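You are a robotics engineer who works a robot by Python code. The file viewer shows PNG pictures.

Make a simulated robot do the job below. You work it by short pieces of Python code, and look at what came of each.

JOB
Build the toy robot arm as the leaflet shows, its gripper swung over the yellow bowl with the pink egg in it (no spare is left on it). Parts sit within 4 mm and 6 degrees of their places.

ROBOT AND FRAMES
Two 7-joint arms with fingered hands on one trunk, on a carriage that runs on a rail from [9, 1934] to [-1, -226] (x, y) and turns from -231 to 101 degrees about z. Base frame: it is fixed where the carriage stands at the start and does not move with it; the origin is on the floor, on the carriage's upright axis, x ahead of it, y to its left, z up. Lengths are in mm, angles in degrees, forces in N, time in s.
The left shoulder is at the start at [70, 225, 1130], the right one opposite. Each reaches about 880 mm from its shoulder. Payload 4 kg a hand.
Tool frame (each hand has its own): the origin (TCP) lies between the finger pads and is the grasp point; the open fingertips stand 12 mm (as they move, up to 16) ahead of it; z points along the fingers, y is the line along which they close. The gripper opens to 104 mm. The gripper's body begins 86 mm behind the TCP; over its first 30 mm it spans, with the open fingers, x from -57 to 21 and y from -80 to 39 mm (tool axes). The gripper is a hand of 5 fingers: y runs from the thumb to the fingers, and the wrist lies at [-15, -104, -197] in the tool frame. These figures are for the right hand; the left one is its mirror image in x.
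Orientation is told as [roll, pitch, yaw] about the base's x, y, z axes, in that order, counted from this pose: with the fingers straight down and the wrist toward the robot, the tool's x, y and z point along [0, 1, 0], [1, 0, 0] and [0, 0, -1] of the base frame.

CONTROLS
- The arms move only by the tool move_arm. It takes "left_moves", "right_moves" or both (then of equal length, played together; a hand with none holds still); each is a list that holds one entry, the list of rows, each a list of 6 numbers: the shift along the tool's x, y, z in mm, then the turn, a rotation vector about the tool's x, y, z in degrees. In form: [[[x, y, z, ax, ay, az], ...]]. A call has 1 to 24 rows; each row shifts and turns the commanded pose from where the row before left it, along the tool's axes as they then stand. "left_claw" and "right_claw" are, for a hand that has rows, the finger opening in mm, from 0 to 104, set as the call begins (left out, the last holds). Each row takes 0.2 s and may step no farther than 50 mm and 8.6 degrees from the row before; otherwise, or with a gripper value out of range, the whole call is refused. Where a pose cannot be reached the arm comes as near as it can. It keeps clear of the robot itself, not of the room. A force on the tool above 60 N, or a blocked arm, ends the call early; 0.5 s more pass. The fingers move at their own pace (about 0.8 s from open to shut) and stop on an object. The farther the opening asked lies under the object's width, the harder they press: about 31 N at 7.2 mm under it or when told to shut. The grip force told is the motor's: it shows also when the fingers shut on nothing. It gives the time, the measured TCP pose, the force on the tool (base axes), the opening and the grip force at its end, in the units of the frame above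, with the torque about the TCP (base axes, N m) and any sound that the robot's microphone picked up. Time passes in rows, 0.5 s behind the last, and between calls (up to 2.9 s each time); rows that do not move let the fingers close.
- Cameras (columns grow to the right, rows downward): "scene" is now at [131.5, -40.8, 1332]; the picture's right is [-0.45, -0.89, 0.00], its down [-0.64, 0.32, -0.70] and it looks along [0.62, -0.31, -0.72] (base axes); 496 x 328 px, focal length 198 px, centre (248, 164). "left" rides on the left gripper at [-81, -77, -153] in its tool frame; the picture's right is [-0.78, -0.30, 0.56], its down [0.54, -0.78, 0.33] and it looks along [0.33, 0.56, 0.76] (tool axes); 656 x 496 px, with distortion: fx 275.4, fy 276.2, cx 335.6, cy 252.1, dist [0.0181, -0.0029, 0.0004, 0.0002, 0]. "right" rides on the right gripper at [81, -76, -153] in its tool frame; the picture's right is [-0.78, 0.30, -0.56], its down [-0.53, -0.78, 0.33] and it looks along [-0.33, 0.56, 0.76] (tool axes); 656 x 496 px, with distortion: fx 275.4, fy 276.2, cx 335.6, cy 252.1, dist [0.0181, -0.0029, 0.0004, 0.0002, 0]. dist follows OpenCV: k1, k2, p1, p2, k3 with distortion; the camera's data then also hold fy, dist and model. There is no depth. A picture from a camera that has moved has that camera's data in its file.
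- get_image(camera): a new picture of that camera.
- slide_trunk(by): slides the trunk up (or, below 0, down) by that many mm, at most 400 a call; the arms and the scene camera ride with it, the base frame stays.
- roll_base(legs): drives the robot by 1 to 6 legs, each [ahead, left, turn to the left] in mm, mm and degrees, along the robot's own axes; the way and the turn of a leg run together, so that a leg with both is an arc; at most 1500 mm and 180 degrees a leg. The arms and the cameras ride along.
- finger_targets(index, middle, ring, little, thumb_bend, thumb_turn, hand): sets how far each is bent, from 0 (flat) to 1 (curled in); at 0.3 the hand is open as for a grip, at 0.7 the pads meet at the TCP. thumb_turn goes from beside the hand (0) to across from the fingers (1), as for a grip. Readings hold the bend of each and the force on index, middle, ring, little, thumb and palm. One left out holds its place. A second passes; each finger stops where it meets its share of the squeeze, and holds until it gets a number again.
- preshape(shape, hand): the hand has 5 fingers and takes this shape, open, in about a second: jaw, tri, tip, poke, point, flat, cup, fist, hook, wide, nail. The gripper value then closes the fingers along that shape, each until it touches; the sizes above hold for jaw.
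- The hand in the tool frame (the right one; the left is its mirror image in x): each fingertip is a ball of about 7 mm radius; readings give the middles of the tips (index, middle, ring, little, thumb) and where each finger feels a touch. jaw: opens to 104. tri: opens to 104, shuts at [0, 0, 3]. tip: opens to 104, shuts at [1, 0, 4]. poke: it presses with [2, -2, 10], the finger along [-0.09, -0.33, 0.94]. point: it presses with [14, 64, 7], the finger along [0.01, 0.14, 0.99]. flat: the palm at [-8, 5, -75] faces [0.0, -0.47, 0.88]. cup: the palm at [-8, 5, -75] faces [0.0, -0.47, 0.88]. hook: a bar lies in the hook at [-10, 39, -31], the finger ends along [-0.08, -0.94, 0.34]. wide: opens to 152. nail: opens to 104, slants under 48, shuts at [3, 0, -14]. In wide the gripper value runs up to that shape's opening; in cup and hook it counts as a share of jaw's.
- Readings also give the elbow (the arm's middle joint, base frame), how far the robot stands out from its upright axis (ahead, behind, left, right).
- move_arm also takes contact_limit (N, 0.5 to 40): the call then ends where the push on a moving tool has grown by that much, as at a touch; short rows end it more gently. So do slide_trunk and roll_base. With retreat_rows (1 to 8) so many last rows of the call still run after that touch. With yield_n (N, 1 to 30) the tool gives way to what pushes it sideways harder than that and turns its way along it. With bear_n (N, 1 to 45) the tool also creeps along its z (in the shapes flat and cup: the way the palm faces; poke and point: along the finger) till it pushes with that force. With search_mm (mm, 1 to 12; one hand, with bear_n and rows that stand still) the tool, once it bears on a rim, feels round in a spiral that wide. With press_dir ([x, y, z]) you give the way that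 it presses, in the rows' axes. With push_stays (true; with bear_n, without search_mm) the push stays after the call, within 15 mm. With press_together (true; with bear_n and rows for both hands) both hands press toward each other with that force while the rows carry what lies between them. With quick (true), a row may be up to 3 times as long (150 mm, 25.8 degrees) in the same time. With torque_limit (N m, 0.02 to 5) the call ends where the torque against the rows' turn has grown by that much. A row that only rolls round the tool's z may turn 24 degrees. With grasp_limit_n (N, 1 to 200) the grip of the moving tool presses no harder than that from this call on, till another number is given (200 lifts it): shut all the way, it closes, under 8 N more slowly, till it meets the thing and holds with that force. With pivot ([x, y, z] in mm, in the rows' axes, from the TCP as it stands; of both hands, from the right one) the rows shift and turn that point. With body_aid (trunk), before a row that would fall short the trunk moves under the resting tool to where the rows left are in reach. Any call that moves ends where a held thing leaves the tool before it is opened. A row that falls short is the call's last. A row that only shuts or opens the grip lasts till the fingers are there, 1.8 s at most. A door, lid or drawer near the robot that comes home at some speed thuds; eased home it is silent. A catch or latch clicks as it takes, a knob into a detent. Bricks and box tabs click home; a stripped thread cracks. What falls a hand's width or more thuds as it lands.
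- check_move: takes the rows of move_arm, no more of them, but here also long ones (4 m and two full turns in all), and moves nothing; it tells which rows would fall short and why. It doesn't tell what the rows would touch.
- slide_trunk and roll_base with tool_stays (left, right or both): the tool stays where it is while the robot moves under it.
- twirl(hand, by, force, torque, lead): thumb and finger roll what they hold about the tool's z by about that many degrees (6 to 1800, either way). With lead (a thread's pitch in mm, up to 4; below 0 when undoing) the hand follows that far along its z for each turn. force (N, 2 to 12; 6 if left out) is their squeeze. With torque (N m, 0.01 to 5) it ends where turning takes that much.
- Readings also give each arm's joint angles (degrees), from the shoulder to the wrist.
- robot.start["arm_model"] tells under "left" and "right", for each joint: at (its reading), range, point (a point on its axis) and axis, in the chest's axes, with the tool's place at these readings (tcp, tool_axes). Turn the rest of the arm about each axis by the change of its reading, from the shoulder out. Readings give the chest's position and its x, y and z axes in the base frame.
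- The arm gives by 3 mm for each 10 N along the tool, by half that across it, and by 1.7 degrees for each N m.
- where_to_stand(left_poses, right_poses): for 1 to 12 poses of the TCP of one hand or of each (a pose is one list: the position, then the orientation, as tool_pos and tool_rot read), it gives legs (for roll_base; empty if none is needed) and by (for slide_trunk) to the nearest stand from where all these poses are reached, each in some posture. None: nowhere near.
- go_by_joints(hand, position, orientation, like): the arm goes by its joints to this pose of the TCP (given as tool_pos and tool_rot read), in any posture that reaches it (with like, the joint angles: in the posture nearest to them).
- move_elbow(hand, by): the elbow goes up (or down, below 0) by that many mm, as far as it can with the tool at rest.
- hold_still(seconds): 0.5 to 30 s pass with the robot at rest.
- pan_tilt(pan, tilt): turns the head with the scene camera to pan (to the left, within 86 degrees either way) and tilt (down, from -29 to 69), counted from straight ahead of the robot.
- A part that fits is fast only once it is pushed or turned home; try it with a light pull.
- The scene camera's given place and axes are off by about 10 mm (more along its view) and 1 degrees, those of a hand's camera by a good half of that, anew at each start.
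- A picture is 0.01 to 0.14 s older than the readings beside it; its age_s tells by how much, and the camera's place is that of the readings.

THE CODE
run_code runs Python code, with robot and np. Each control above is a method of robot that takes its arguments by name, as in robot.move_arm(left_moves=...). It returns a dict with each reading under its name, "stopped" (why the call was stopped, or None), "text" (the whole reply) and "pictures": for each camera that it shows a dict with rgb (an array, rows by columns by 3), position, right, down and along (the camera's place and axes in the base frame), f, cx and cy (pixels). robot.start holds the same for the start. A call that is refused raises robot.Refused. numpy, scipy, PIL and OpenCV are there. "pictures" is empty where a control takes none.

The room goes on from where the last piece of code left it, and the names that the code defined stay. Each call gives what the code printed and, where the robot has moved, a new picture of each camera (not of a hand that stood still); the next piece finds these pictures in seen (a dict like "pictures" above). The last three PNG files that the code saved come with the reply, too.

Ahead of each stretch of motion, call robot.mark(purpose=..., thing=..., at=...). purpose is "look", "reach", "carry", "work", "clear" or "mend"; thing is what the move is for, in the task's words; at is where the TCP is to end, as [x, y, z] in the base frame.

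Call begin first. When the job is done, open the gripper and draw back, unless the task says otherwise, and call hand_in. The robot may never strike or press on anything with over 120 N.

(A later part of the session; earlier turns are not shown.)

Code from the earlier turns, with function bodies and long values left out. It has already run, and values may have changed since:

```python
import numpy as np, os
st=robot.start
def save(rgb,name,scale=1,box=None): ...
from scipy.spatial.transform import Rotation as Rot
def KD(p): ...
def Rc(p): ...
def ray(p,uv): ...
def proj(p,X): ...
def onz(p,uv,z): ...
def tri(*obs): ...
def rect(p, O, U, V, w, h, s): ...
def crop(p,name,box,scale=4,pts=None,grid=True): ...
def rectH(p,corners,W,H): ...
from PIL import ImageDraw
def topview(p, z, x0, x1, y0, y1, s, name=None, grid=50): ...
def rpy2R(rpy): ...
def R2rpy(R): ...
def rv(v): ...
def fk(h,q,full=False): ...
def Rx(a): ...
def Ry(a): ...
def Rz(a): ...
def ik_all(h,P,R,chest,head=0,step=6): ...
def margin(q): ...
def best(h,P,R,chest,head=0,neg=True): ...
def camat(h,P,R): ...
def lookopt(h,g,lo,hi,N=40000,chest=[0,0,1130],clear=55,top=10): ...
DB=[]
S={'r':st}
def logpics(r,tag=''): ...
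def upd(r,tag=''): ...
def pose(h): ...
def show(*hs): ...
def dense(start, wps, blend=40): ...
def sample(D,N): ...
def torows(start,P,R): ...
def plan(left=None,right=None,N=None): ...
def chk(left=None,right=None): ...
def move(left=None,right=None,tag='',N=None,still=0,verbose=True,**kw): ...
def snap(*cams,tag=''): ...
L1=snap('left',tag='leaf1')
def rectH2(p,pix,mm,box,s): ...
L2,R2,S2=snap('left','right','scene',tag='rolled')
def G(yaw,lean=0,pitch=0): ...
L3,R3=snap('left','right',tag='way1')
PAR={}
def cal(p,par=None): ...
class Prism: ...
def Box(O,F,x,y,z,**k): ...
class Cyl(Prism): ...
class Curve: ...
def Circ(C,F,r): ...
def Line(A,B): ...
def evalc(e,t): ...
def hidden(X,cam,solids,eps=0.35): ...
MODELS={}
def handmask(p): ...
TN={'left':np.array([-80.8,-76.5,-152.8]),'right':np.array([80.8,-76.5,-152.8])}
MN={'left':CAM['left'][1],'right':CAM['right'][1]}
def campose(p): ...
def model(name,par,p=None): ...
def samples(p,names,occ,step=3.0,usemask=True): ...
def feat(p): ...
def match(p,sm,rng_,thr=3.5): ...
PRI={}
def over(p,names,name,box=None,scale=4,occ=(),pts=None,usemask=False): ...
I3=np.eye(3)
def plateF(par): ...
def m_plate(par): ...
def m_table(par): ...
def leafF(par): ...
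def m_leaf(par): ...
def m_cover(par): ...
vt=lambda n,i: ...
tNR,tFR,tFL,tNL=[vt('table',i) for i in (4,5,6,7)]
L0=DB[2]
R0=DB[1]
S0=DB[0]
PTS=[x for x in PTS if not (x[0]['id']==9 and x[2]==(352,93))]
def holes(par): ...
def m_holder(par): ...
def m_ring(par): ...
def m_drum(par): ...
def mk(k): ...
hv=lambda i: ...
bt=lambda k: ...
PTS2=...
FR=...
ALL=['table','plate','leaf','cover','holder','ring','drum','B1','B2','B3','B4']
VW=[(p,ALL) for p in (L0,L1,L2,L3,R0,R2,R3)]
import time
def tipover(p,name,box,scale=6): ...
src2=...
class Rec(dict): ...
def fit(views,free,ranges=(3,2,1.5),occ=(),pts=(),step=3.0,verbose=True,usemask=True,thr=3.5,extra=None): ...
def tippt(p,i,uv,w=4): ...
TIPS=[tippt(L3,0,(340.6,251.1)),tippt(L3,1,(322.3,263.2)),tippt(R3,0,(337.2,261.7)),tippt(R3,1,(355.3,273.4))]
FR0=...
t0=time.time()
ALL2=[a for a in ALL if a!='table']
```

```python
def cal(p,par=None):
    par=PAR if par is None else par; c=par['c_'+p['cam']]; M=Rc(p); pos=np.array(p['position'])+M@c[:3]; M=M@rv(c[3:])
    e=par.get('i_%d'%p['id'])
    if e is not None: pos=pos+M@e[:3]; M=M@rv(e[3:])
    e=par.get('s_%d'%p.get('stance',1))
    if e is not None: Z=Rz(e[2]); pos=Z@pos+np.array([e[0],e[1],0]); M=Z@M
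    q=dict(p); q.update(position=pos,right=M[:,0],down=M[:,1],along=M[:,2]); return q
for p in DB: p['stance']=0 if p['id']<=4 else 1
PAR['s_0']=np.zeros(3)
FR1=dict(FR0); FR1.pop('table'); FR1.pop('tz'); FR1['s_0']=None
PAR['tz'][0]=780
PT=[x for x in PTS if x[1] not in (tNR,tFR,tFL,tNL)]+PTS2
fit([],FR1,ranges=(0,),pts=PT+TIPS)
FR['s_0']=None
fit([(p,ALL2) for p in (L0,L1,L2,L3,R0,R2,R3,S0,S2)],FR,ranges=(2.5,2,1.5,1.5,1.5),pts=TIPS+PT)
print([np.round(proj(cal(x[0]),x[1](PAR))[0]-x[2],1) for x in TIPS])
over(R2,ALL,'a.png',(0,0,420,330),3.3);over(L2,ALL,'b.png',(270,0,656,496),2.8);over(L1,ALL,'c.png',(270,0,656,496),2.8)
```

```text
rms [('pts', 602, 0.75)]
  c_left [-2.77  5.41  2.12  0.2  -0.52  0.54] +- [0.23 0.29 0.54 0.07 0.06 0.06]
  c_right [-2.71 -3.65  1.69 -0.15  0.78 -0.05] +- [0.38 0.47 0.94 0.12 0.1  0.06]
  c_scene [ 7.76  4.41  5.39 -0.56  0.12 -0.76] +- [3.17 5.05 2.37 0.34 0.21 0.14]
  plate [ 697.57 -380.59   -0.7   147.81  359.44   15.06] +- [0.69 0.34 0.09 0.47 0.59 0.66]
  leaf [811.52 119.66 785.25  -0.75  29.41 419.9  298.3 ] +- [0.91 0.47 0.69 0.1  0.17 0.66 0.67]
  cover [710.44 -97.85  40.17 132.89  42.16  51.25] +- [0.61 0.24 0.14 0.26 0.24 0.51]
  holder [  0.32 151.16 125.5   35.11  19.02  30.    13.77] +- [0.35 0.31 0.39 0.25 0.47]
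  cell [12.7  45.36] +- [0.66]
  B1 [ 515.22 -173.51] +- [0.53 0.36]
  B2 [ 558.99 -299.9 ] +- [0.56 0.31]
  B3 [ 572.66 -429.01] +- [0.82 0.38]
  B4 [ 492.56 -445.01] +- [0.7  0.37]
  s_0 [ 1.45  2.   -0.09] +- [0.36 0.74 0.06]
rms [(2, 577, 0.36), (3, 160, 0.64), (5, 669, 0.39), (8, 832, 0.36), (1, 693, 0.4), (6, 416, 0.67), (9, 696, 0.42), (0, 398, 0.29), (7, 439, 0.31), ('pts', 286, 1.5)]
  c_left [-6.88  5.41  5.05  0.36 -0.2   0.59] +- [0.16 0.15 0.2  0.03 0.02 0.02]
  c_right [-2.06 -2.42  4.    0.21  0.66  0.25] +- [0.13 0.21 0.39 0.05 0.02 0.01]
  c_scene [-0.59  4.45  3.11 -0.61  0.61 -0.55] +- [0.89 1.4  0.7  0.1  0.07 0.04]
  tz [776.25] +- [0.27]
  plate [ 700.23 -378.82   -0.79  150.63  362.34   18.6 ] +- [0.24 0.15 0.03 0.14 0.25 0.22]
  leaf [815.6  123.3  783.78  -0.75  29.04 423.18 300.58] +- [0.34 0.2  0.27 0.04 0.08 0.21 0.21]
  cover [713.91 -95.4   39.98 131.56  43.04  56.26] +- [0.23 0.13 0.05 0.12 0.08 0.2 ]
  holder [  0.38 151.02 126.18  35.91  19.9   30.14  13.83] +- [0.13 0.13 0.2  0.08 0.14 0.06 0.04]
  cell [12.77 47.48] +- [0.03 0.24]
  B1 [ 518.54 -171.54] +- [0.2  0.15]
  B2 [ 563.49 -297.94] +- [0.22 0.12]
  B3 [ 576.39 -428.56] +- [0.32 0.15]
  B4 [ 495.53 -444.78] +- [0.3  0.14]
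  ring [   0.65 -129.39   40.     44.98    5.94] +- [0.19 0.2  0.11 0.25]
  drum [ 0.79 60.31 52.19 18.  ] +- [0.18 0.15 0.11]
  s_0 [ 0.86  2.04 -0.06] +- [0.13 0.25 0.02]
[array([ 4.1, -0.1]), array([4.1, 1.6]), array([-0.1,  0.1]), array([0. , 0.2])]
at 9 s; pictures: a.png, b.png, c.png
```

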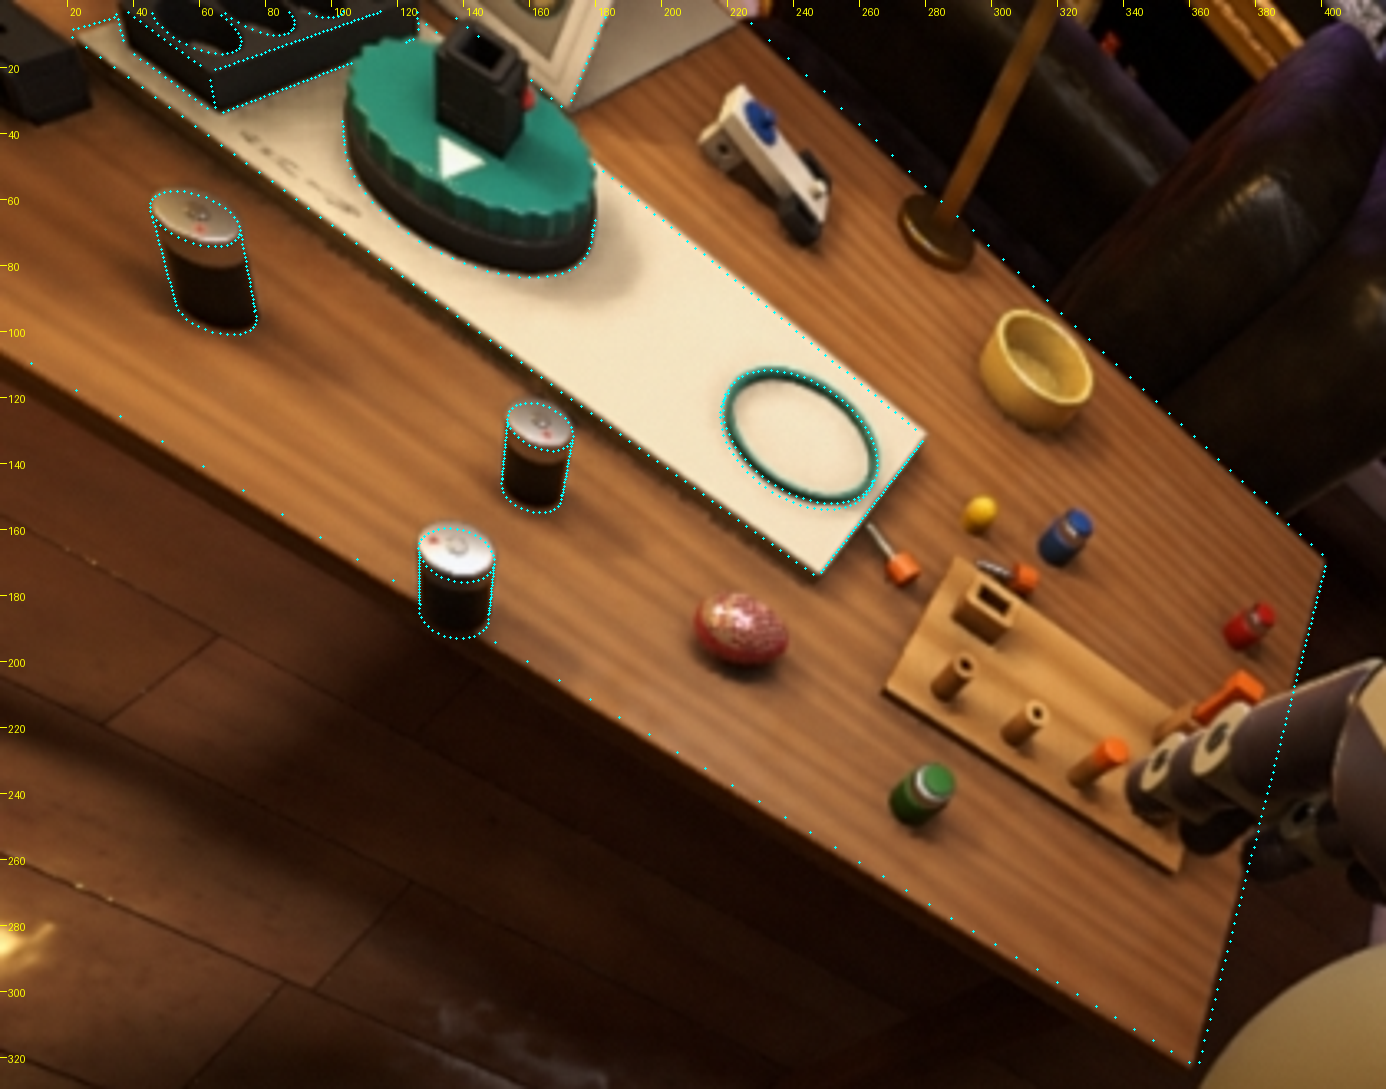

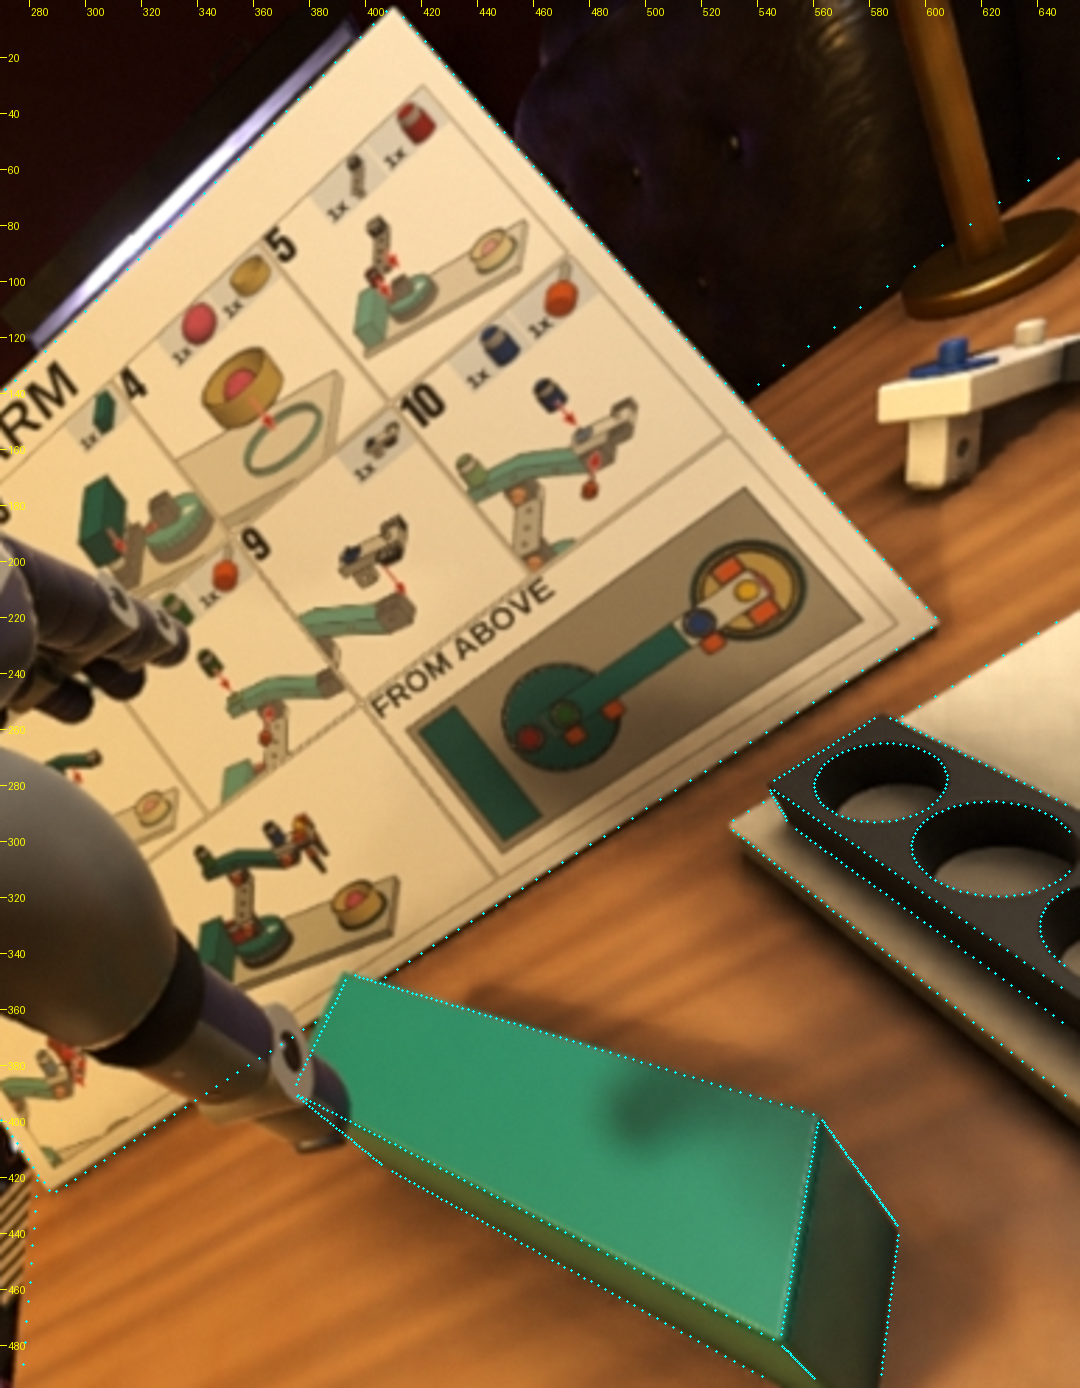

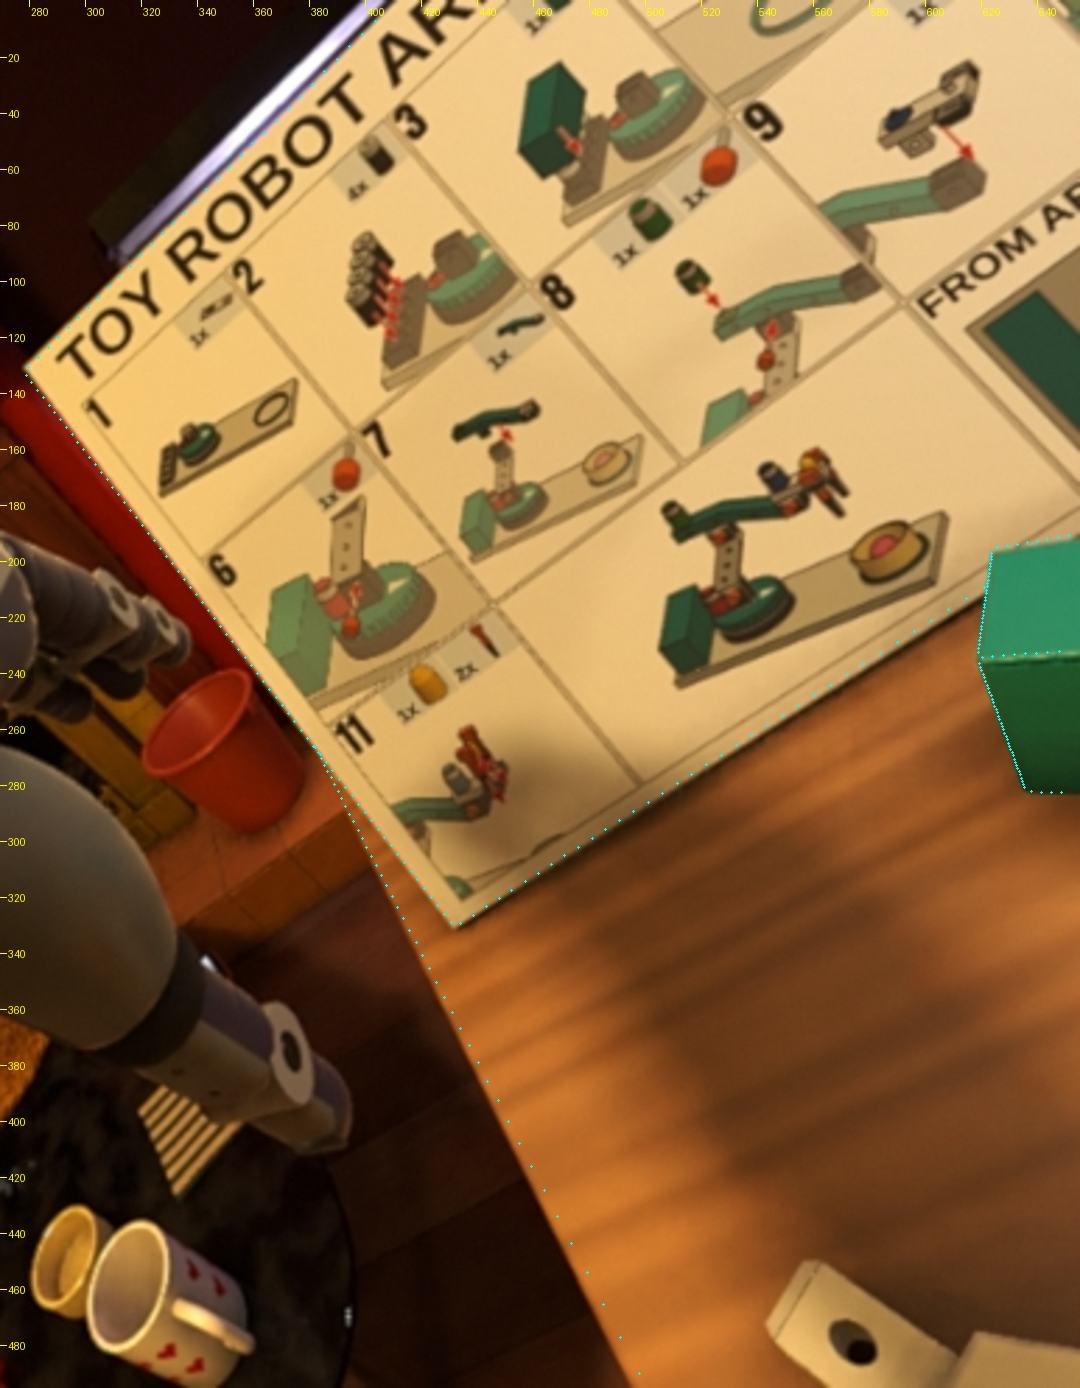

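```python
def cal(p,par=None):
    par=PAR if par is None else par; c=par['c_'+p['cam']]; M=Rc(p); pos=np.array(p['position'])+M@c[:3]; M=M@rv(c[3:])
    e=par.get('i_%d'%p['id'])
    if e is not None: pos=pos+M@e[:3]; M=M@rv(e[3:])
    q=dict(p); q.update(position=pos,right=M[:,0],down=M[:,1],along=M[:,2])
    e=par.get('k_'+p['cam'])
    if e is not None:
        q.update(f=p['f']+e[0],fy=p.get('fy',p['f'])+e[0]+e[4],cx=p['cx']+e[1],cy=p['cy']+e[2]); q['dist']=np.array(p.get('dist',np.zeros(5)))+np.array([e[3]/100,0,0,0,0])
    return q
FR.pop('s_0'); PAR.pop('s_0')
SAVE0={k:v.copy() for k,v in PAR.items()}
HV=(L0,L1,L2,L3,R0,R2,R3)
# test A: free intrinsics only
for c_ in ('left','right','scene'): PAR['k_'+c_]=np.zeros(5)
FA=dict(FR,k_left=[0,1,2,3],k_right=[0,1,2,3]); FA.pop('c_scene')
PTh=[x for x in PT if x[0]['cam']!='scene']
fit([(p,ALL2) for p in HV],FA,ranges=(2.5,2,1.5,1.5,1.2,1.2),pts=TIPS+PTh)
print([np.round(proj(cal(x[0]),x[1](PAR))[0]-x[2],1) for x in TIPS])
SAVEA={k:v.copy() for k,v in PAR.items()}
# test B: per-image pose
PAR.update({k:v.copy() for k,v in SAVE0.items()}); PAR['k_left'][:]=0; PAR['k_right'][:]=0
FB=dict(FR); FB.pop('c_scene')
for p in HV: PAR['i_%d'%p['id']]=np.zeros(6); PRI['i_%d'%p['id']]=(np.zeros(6),np.array([.3,.3,.3,.06,.06,.06])); FB['i_%d'%p['id']]=None
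def tippt(p,i,uv,w=4):
    P,R=campose(p); X=P+R@p['tips'][i]; q=dict(p); q['id']=-1; return (q,lambda par:X,np.array(uv),w)
TIPS=[tippt(L3,0,(340.6,251.1)),tippt(L3,1,(322.3,263.2)),tippt(R3,0,(337.2,261.7)),tippt(R3,1,(355.3,273.4))]
PAR['c_left']=np.array([-2.8,5.4,2,0.2,-0.5,0.5])
fit([],{k:v for k,v in FB.items() if k[:2] in('i_','c_')},ranges=(0,),pts=TIPS+PTh,verbose=False)
fit([(p,ALL2) for p in HV],FB,ranges=(2.5,2,1.5,1.5,1.2,1.2),pts=TIPS+PTh)
print([np.round(proj(cal(x[0]),x[1](PAR))[0]-x[2],1) for x in TIPS])
```

```text
rms [(2, 592, 0.32), (3, 145, 0.38), (5, 607, 0.28), (8, 796, 0.3), (1, 655, 0.33), (6, 283, 0.53), (9, 648, 0.36), ('pts', 264, 1.67)]
  c_left [-6.95  5.1   2.94  0.39 -0.64  0.58] +- [0.24 0.18 0.55 0.05 0.03 0.02]
  c_right [-1.08 -0.98  4.91 -0.05  0.27  0.3 ] +- [0.16 0.2  0.62 0.12 0.09 0.02]
  tz [776.77] +- [0.29]
  plate [ 700.6  -377.84   -0.76  150.27  360.64   18.27] +- [0.32 0.18 0.04 0.17 0.26 0.23]
  leaf [817.43 122.94 783.63  -1.02  29.18 422.47 302.55] +- [0.49 0.19 0.32 0.04 0.08 0.19 0.23]
  cover [713.54 -95.66  40.22 130.68  43.33  55.11] +- [0.34 0.13 0.06 0.12 0.08 0.2 ]
  holder [  0.1  150.28 125.94  35.72  20.24  30.07  13.81] +- [0.13 0.13 0.23 0.08 0.15 0.07 0.04]
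  cell [12.82 47.13] +- [0.03 0.23]
  B1 [ 518.67 -171.4 ] +- [0.28 0.16]
  B2 [ 563.94 -297.43] +- [0.27 0.14]
  B3 [ 576.5  -427.55] +- [0.35 0.18]
  B4 [ 495.55 -443.88] +- [0.31 0.15]
  ring [   0.67 -129.08   40.     44.74    5.97] +- [0.2  0.21 0.12 0.28]
  drum [ 0.45 59.96 51.9  18.  ] +- [0.18 0.16 0.11]
  k_left [ 0.53 -1.92 -0.48  0.19  0.  ] +- [0.28 0.26 0.25 0.08]
  k_right [ 0.07 -0.65  3.05  0.03  0.  ] +- [0.56 0.46 0.58 0.14]
[array([4.3, 0.1]), array([4.5, 1.6]), array([-0.2,  0. ]), array([0. , 0.2])]
rms [(2, 614, 0.22), (3, 179, 0.2), (5, 672, 0.22), (8, 803, 0.25), (1, 676, 0.26), (6, 452, 0.23), (9, 673, 0.26), ('pts', 264, 0.58)]
  c_left [-3.28  5.8   3.99  0.17 -0.37  0.14] +- [0.24 0.25 0.68 0.06 0.06 0.05]
  c_right [-1.06 -1.87  6.8   0.29  0.41  0.17] +- [0.25 0.29 0.72 0.07 0.06 0.05]
  tz [778.98] +- [0.69]
  plate [ 698.47 -379.75   -0.38  150.04  360.02   17.02] +- [0.68 0.28 0.06 0.2  0.41 0.21]
  leaf [810.07 120.08 784.68  -0.35  29.73 420.87 300.59] +- [0.84 0.48 0.69 0.06 0.09 0.47 0.32]
  cover [710.55 -97.71  40.51 132.37  42.39  54.9 ] +- [0.67 0.29 0.07 0.23 0.09 0.22]
  holder [  0.54 150.16 125.64  35.64  19.69  30.    13.79] +- [0.12 0.19 0.23 0.08 0.13 0.07 0.04]
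  cell [12.55 47.23] +- [0.03 0.23]
  B1 [ 516.78 -175.18] +- [0.56 0.32]
  B2 [ 561.65 -299.88] +- [0.59 0.25]
  B3 [ 574.63 -428.92] +- [0.64 0.27]
  B4 [ 495. -445.] +- [0.59 0.29]
  ring [   0.59 -128.38   40.     44.13    6.61] +- [0.18 0.23 0.13 0.26]
  drum [ 0.58 60.02 51.72 18.  ] +- [0.17 0.16 0.11]
  i_2 [-0.08  0.56  0.43 -0.11  0.01  0.1 ] +- [0.31 0.33 0.3  0.05 0.05 0.04]
  i_3 [-0.06 -0.3   0.44 -0.04 -0.01 -0.06] +- [0.31 0.31 0.28 0.05 0.06 0.05]
  i_5 [-0.44  0.76 -0.5   0.01 -0.02 -0.08] +- [0.27 0.27 0.23 0.04 0.05 0.04]
  i_8 [ 0.37 -0.79 -0.34  0.11 -0.01  0.06] +- [0.26 0.27 0.24 0.05 0.04 0.04]
  i_1 [ 0.27 -0.35  0.11  0.05  0.07  0.01] +- [0.31 0.3  0.29 0.05 0.05 0.05]
  i_6 [ 0.14  0.39 -0.14 -0.04 -0.03  0.  ] +- [0.32 0.32 0.32 0.05 0.05 0.05]
  i_9 [ 0.11 -0.23  0.19  0.03  0.03 -0.02] +- [0.28 0.27 0.29 0.05 0.05 0.05]
[array([-0.1, -1.4]), array([0.1, 0.1]), array([-0.3, -0.1]), array([0.2, 0.2])]
at 9 s; pictures: none, as the robot has not moved
```

```python
src3=r'''
EST={}
def rpose(h): r=S['r']; return np.array(r[h+'_tool_pos'],float),rpy2R(r[h+'_tool_rot'])
def pose(h): return EST[h] if EST.get(h) is not None else rpose(h)
def truepose(p,par=None):
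    par=PAR if par is None else par
    q=cal(p,par); c=par['c_'+p['cam']]; Mm=MN[p['cam']]
    R=Rc(q)@(Mm@rv(c[3:])).T; u,_,vt_=np.linalg.svd(R); R=u@vt_
    return q['position']-R@(TN[p['cam']]+Mm@c[:3]),R
def addi(p):
    k='i_%d'%p['id']
    if k not in PAR: PAR[k]=np.zeros(6)
    PRI[k]=(np.zeros(6),np.array([.4,.4,.4,.07,.07,.07])); return k
STATIC=['plate','leaf','holder','ring','drum']
def locate(p,names=None,occ=(),free={},ranges=(3,2,1.3),setest=True,verbose=True):
    k=addi(p); fr={k:None}; fr.update(free)
    fit([(p,names or STATIC)],fr,ranges=ranges,occ=occ,verbose=verbose)
    P,R=truepose(p)
    if setest:
        h=p['cam']
        if verbose: print('  tool',P,R2rpy(R),'| minus est',P-pose(h)[0],'| minus reading',P-p['P'])
        EST[h]=(P,R)
    return P,R
def sounds(r): return [l for l in r['text'].split('\n') if l.split(':')[0] not in st and l.strip() and 'joints allow' not in l]
def move(left=None,right=None,tag='',N=None,still=0,verbose=True,**kw):
    rows=plan(left,right,N)
    for h in rows: rows[h]+= [[0]*6]*still
    n=len(next(iter(rows.values()))); k=int(np.ceil(n/24)); m=int(np.ceil(n/k))
    for a in range(0,n,m):
        r=robot.move_arm(**{h+'_moves':[v[a:a+m]] for h,v in rows.items()},**kw); upd(r,tag)
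        if sounds(r): print('  >>',sounds(r))
        if r['stopped']: break
    for h,w in (('left',left),('right',right)):
        if not w: continue
        tgt=(np.array(w[-1][0],float),w[-1][1]); P,R=rpose(h)
        da=np.degrees(Rot.from_matrix(R.T@tgt[1]).magnitude())
        EST[h]=tgt if (not r['stopped'] and not kw.get('bear_n') and np.linalg.norm(P-tgt[0])<3.5 and da<1) else None
        if EST[h] is None and verbose: print('  (off target by',P-tgt[0],round(da,1),')')
    if verbose: show(*rows.keys())
    return r
def stay(h,n=3,verbose=True,**kw):
    r=robot.move_arm(**{h+'_moves':[[[0]*6]*n]},**kw); upd(r)
    if r['stopped'] or kw.get('bear_n'): EST[h]=None
    if sounds(r): print('  >>',sounds(r))
    if verbose: show(h); print('   tips',np.round(np.array(r[h+'_fingertips'])[[0,1,4]],1).tolist())
    return r
up=lambda z:np.array([0,0,z],float)
'''
open('lib3.py','w').write(src3); exec(src3)
for p in HV: addi(p)
EST['left']=truepose(L3); EST['right']=truepose(R3)
print(EST['left'][0],EST['right'][0],holes(PAR))
RL=G(-55,12); RR=G(68,-12)
gB1=np.array([*PAR['B1'],817.]); gB4=np.array([*PAR['B4'],817.])
robot.mark(purpose='reach',thing='cells',at=gB1.tolist())
chk(left=[(gB1+up(48),RL)],right=[(gB4+up(48),RR)])
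r=move(left=[(gB1+up(48),RL)],right=[(gB4+up(48),RR)],left_claw=48,right_claw=48)
L4,R4=snap('left','right',tag='pre1')
locate(L4,STATIC+['B1','B2','B3','B4','cover']); locate(R4,STATIC+['B1','B2','B3','B4','cover'])
over(L4,ALL2,'a.png',(200,0,656,496),2.6);over(R4,ALL2,'b.png',(0,0,456,496),2.6)
```

```text
[ 600.78 -148.54  987.21] [ 452.39 -492.13  986.09] [array([ 655.02, -229.29,  815.69]), array([ 685.02, -229.49,  815.69]), array([ 715.02, -229.69,  815.69]), array([ 745.01, -229.9 ,  815.69])]
check (8 rows): every row is in reach
left fingertips at the last pose, as now bent (base frame): [[529.0, -209.0, 856.0], [544.0, -199.0, 860.0], [523.0, -162.0, 921.0], [529.0, -155.0, 930.0], [496.0, -146.0, 859.0]]
right fingertips at the last pose, as now bent (base frame): [[498.0, -406.0, 858.0], [513.0, -412.0, 861.0], [502.0, -453.0, 923.0], [510.0, -457.0, 932.0], [479.0, -475.0, 861.0]]
  (off target by [-3.7  4.1 -1. ] 0.1 )
t 10.7 stopped: None chest [-0.8, -222.1, 1132.3] [-3.4, -225.8, -0.0]
left [515.9, -175.8, 862.2] [11.9, 0.1, -55.1] F [-0.1, -0.2, 0.2] M [0.02, -0.02, -0.04] w 47.6 gf 0.0 tri ff [0.1, 0.0, 0.0, 0.1, 0.1, 0.1] 
   q [67.3, 37.9, -76.7, 115.1, 50.6, -65.2, 19.0] el [332.2, 195.1, 1028.8]
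right [491.3, -440.9, 864.0] [-12.0, 0.1, 68.0] F [0.3, 0.1, -0.3] M [-0.01, 0.01, 0.01] w 46.1 gf 0.0 tri ff [0.0, 0.0, 0.0, 0.2, 0.0, 0.0] 
   q [-55.3, 123.9, 32.4, 117.9, 99.3, -19.0, -25.0] el [240.4, -722.7, 1232.2]
rms [(10, 588, 0.36)]
  i_10 [-0.69 -0.91  0.64 -0.17 -0.01  0.13] +- [0.14 0.15 0.14 0.02 0.02 0.01]
  tool [ 516.1  -175.59  863.23] [ 11.97   0.37 -55.01] | minus est [-0.68 -0.41 -1.77] | minus reading [0.2  0.21 1.03]
rms [(11, 732, 0.35)]
  i_11 [-0.45  0.26  3.16 -0.03 -0.05  0.02] +- [0.12 0.12 0.11 0.02 0.02 0.02]
  tool [ 492.29 -440.63  862.78] [-11.83   0.02  68.1 ] | minus est [ 0.99  0.27 -1.22] | minus reading [ 0.99  0.27 -1.22]
at 11 s; pictures: scene, right, left, a.png, b.png
```

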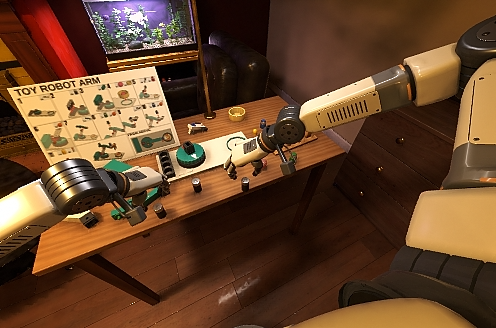

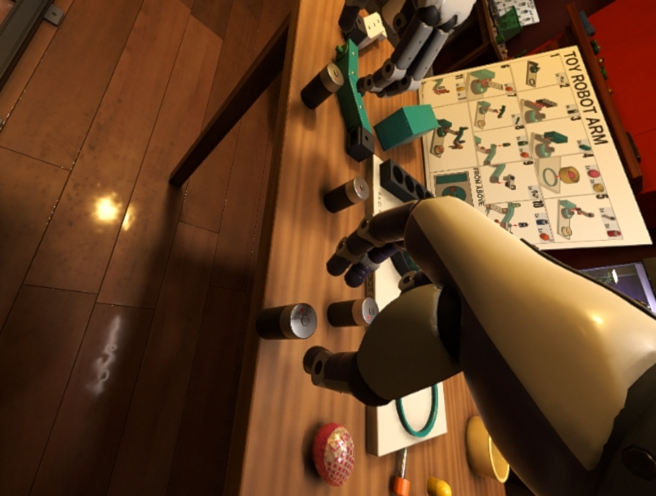

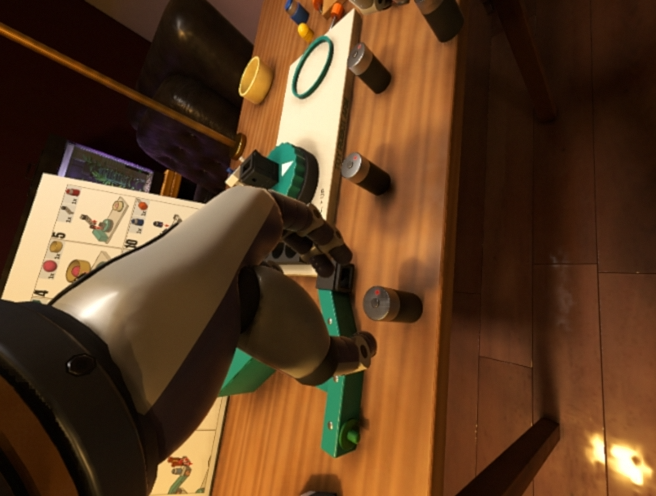

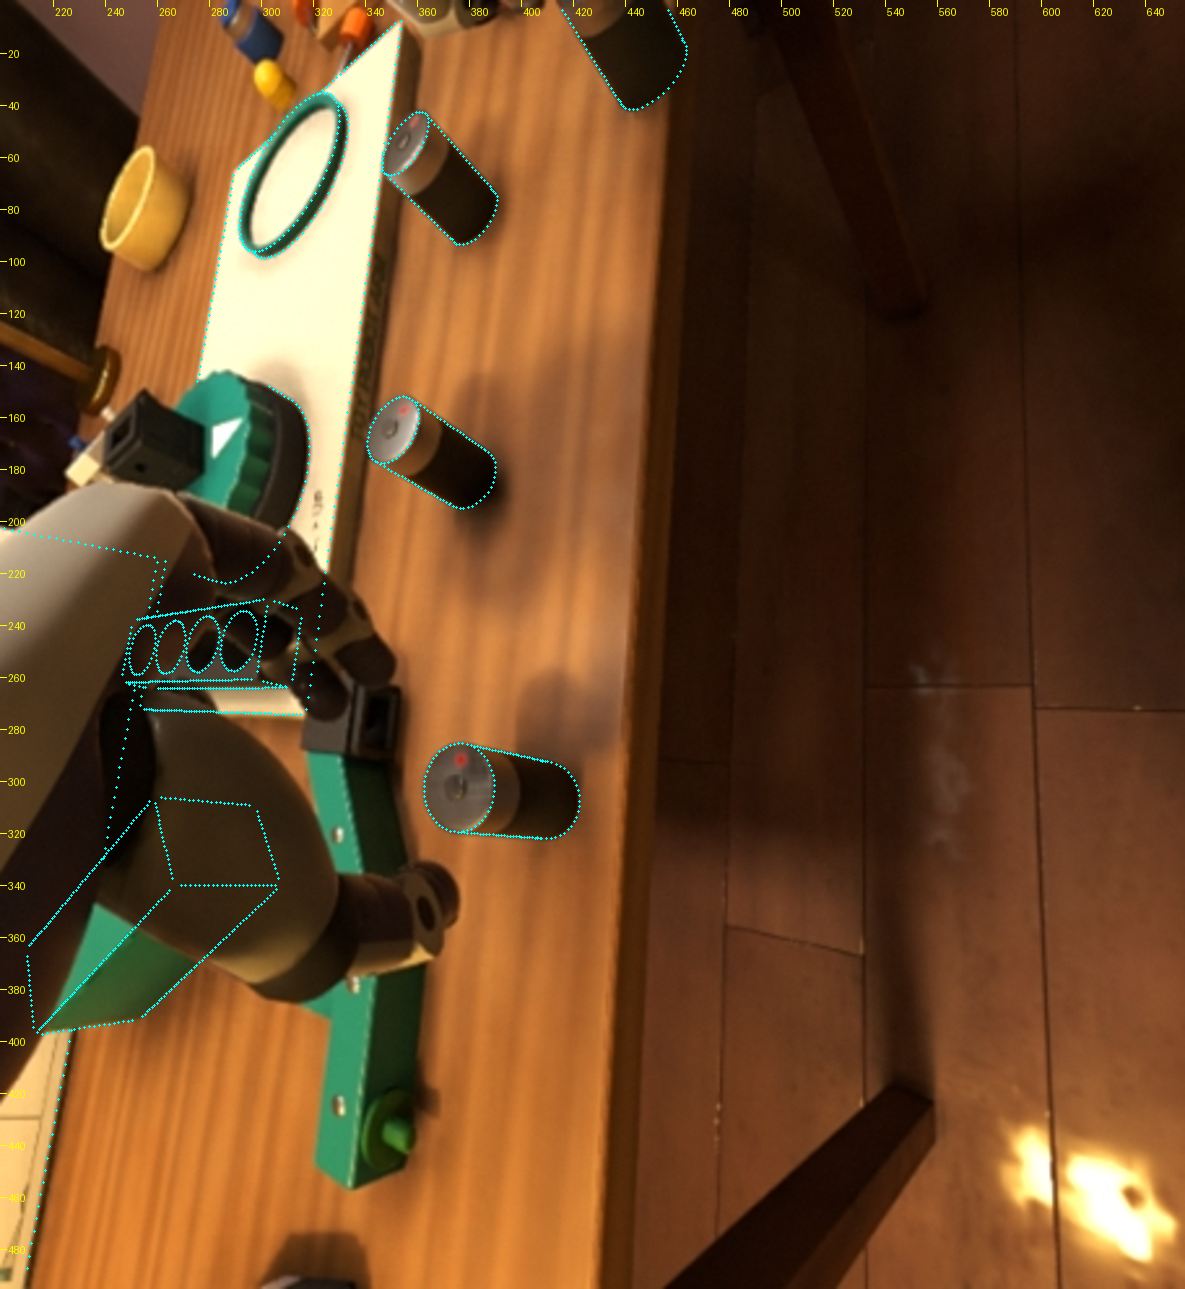

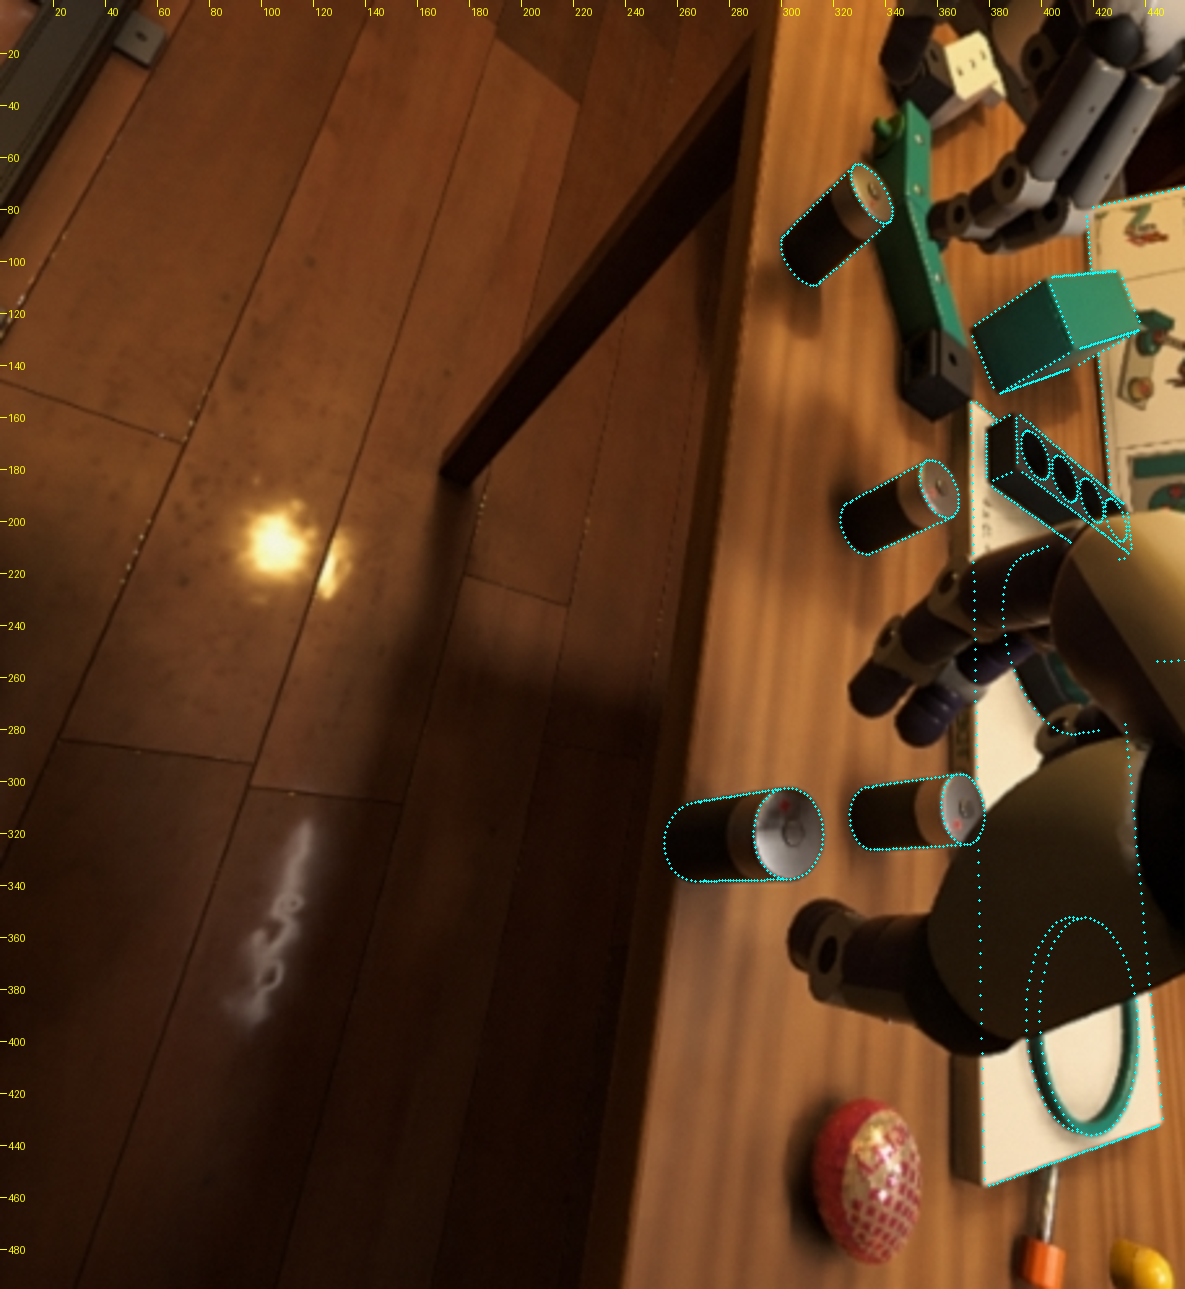

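```python
HV=[L0,L1,L2,L3,R0,R2,R3,L4,R4]
FB=dict(FR); FB.pop('c_scene')
for p in HV: FB[addi(p)]=None
def m_plate(par):
    O,F=plateF(par);a=par['plate']; return [Box(O,F,(-a[3]/2,a[3]/2),(-a[4]/2,a[4]/2),(-a[5],0),skip=('bot',))]
MODELS['plate']=m_plate
fit([(p,ALL2) for p in HV],FB,ranges=(2,1.5,1.2,1.2),pts=TIPS)
print([np.round(proj(cal(x[0]),x[1](PAR))[0]-x[2],1) for x in TIPS])
for p in HV: print(p['id'],p['cam'],truepose(p)[0]-p['P'],campose(p)[0]-p['P'])
tipover(L4,'a.png',(260,180,420,400),5); tipover(R4,'b.png',(270,190,430,410),5)
```

```text
rms [(2, 616, 0.24), (3, 182, 0.22), (5, 667, 0.23), (8, 794, 0.25), (1, 683, 0.27), (6, 462, 0.24), (9, 680, 0.26), (10, 586, 0.27), (11, 750, 0.29), ('pts', 128, 0.49)]
  c_left [-3.65  5.15  3.71  0.01 -0.26  0.17] +- [0.2  0.23 0.64 0.06 0.05 0.05]
  c_right [-0.66 -1.75  7.92  0.3   0.31  0.15] +- [0.21 0.24 0.66 0.06 0.05 0.05]
  tz [779.51] +- [0.6]
  plate [ 697.69 -379.65   -0.37  149.93  359.54   16.64] +- [0.62 0.27 0.06 0.19 0.36 0.15]
  leaf [808.89 120.   784.8   -0.32  29.91 420.82 300.47] +- [0.79 0.5  0.6  0.06 0.06 0.43 0.3 ]
  cover [709.88 -97.76  40.58 132.2   42.47  54.15] +- [0.63 0.3  0.07 0.22 0.08 0.17]
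  holder [  0.61 149.95 125.49  35.59  19.74  29.96  13.74] +- [0.12 0.16 0.22 0.08 0.12 0.07 0.04]
  cell [12.64 47.3 ] +- [0.03 0.14]
  B1 [ 516.24 -175.35] +- [0.52 0.26]
  B2 [ 561.   -300.15] +- [0.54 0.22]
  B3 [ 573.99 -428.94] +- [0.57 0.26]
  B4 [ 494.84 -445.03] +- [0.53 0.26]
  ring [   0.7  -128.41   40.     43.96    7.15] +- [0.16 0.17 0.09 0.15]
  drum [ 0.67 59.92 51.63 18.  ] +- [0.16 0.13 0.11]
  i_2 [-0.1   0.64  0.71 -0.06 -0.01  0.09] +- [0.38 0.41 0.34 0.05 0.05 0.05]
  i_3 [-0.08 -0.28  0.25 -0.05 -0.01 -0.06] +- [0.39 0.38 0.34 0.06 0.06 0.05]
  i_5 [-0.3   1.12 -0.72  0.05 -0.04 -0.11] +- [0.3  0.3  0.26 0.05 0.05 0.05]
  i_8 [ 0.32 -0.76 -0.68  0.14 -0.    0.05] +- [0.29 0.3  0.25 0.05 0.05 0.04]
  i_1 [ 0.55 -0.33 -0.49  0.04  0.08 -0.01] +- [0.38 0.36 0.34 0.05 0.05 0.05]
  i_6 [ 0.19  0.43 -0.5  -0.03 -0.02 -0.01] +- [0.4  0.39 0.39 0.05 0.05 0.05]
  i_9 [ 0.33 -0.14 -0.67  0.03  0.   -0.02] +- [0.31 0.31 0.32 0.05 0.05 0.05]
  i_10 [-0.59 -0.83  0.51 -0.06 -0.02  0.06] +- [0.27 0.31 0.3  0.05 0.05 0.04]
  i_11 [-0.54  0.03  2.   -0.03 -0.01  0.03] +- [0.28 0.34 0.32 0.05 0.05 0.05]
[array([-0. , -1.3]), array([0.1, 0.2]), array([-0.3, -0.2]), array([0.2, 0.2])]
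2 left [ 0.45 -0.01 -0.02] [ 0.66 -0.83  0.66]
3 left [ 0.32 -0.01 -0.19] [ 0.06 -0.04 -0.24]
5 left [-0.19  1.44 -0.78] [ 0.81  0.72 -0.65]
8 left [-0.3   0.53  0.67] [-0.38  1.8   0.13]
1 right [-1.18 -0.87  0.32] [-1.5  -0.63 -0.64]
6 right [-0.51  0.11  1.21] [0.15 0.31 0.92]
9 right [-0.26 -1.1   0.37] [-0.12 -1.24 -0.38]
10 left [ 0.07 -0.05  1.06] [-0.72  0.58  0.77]
11 right [ 0.16  0.12 -0.38] [-0.74 -0.43  1.41]
at 11 s; pictures: a.png, b.png
```

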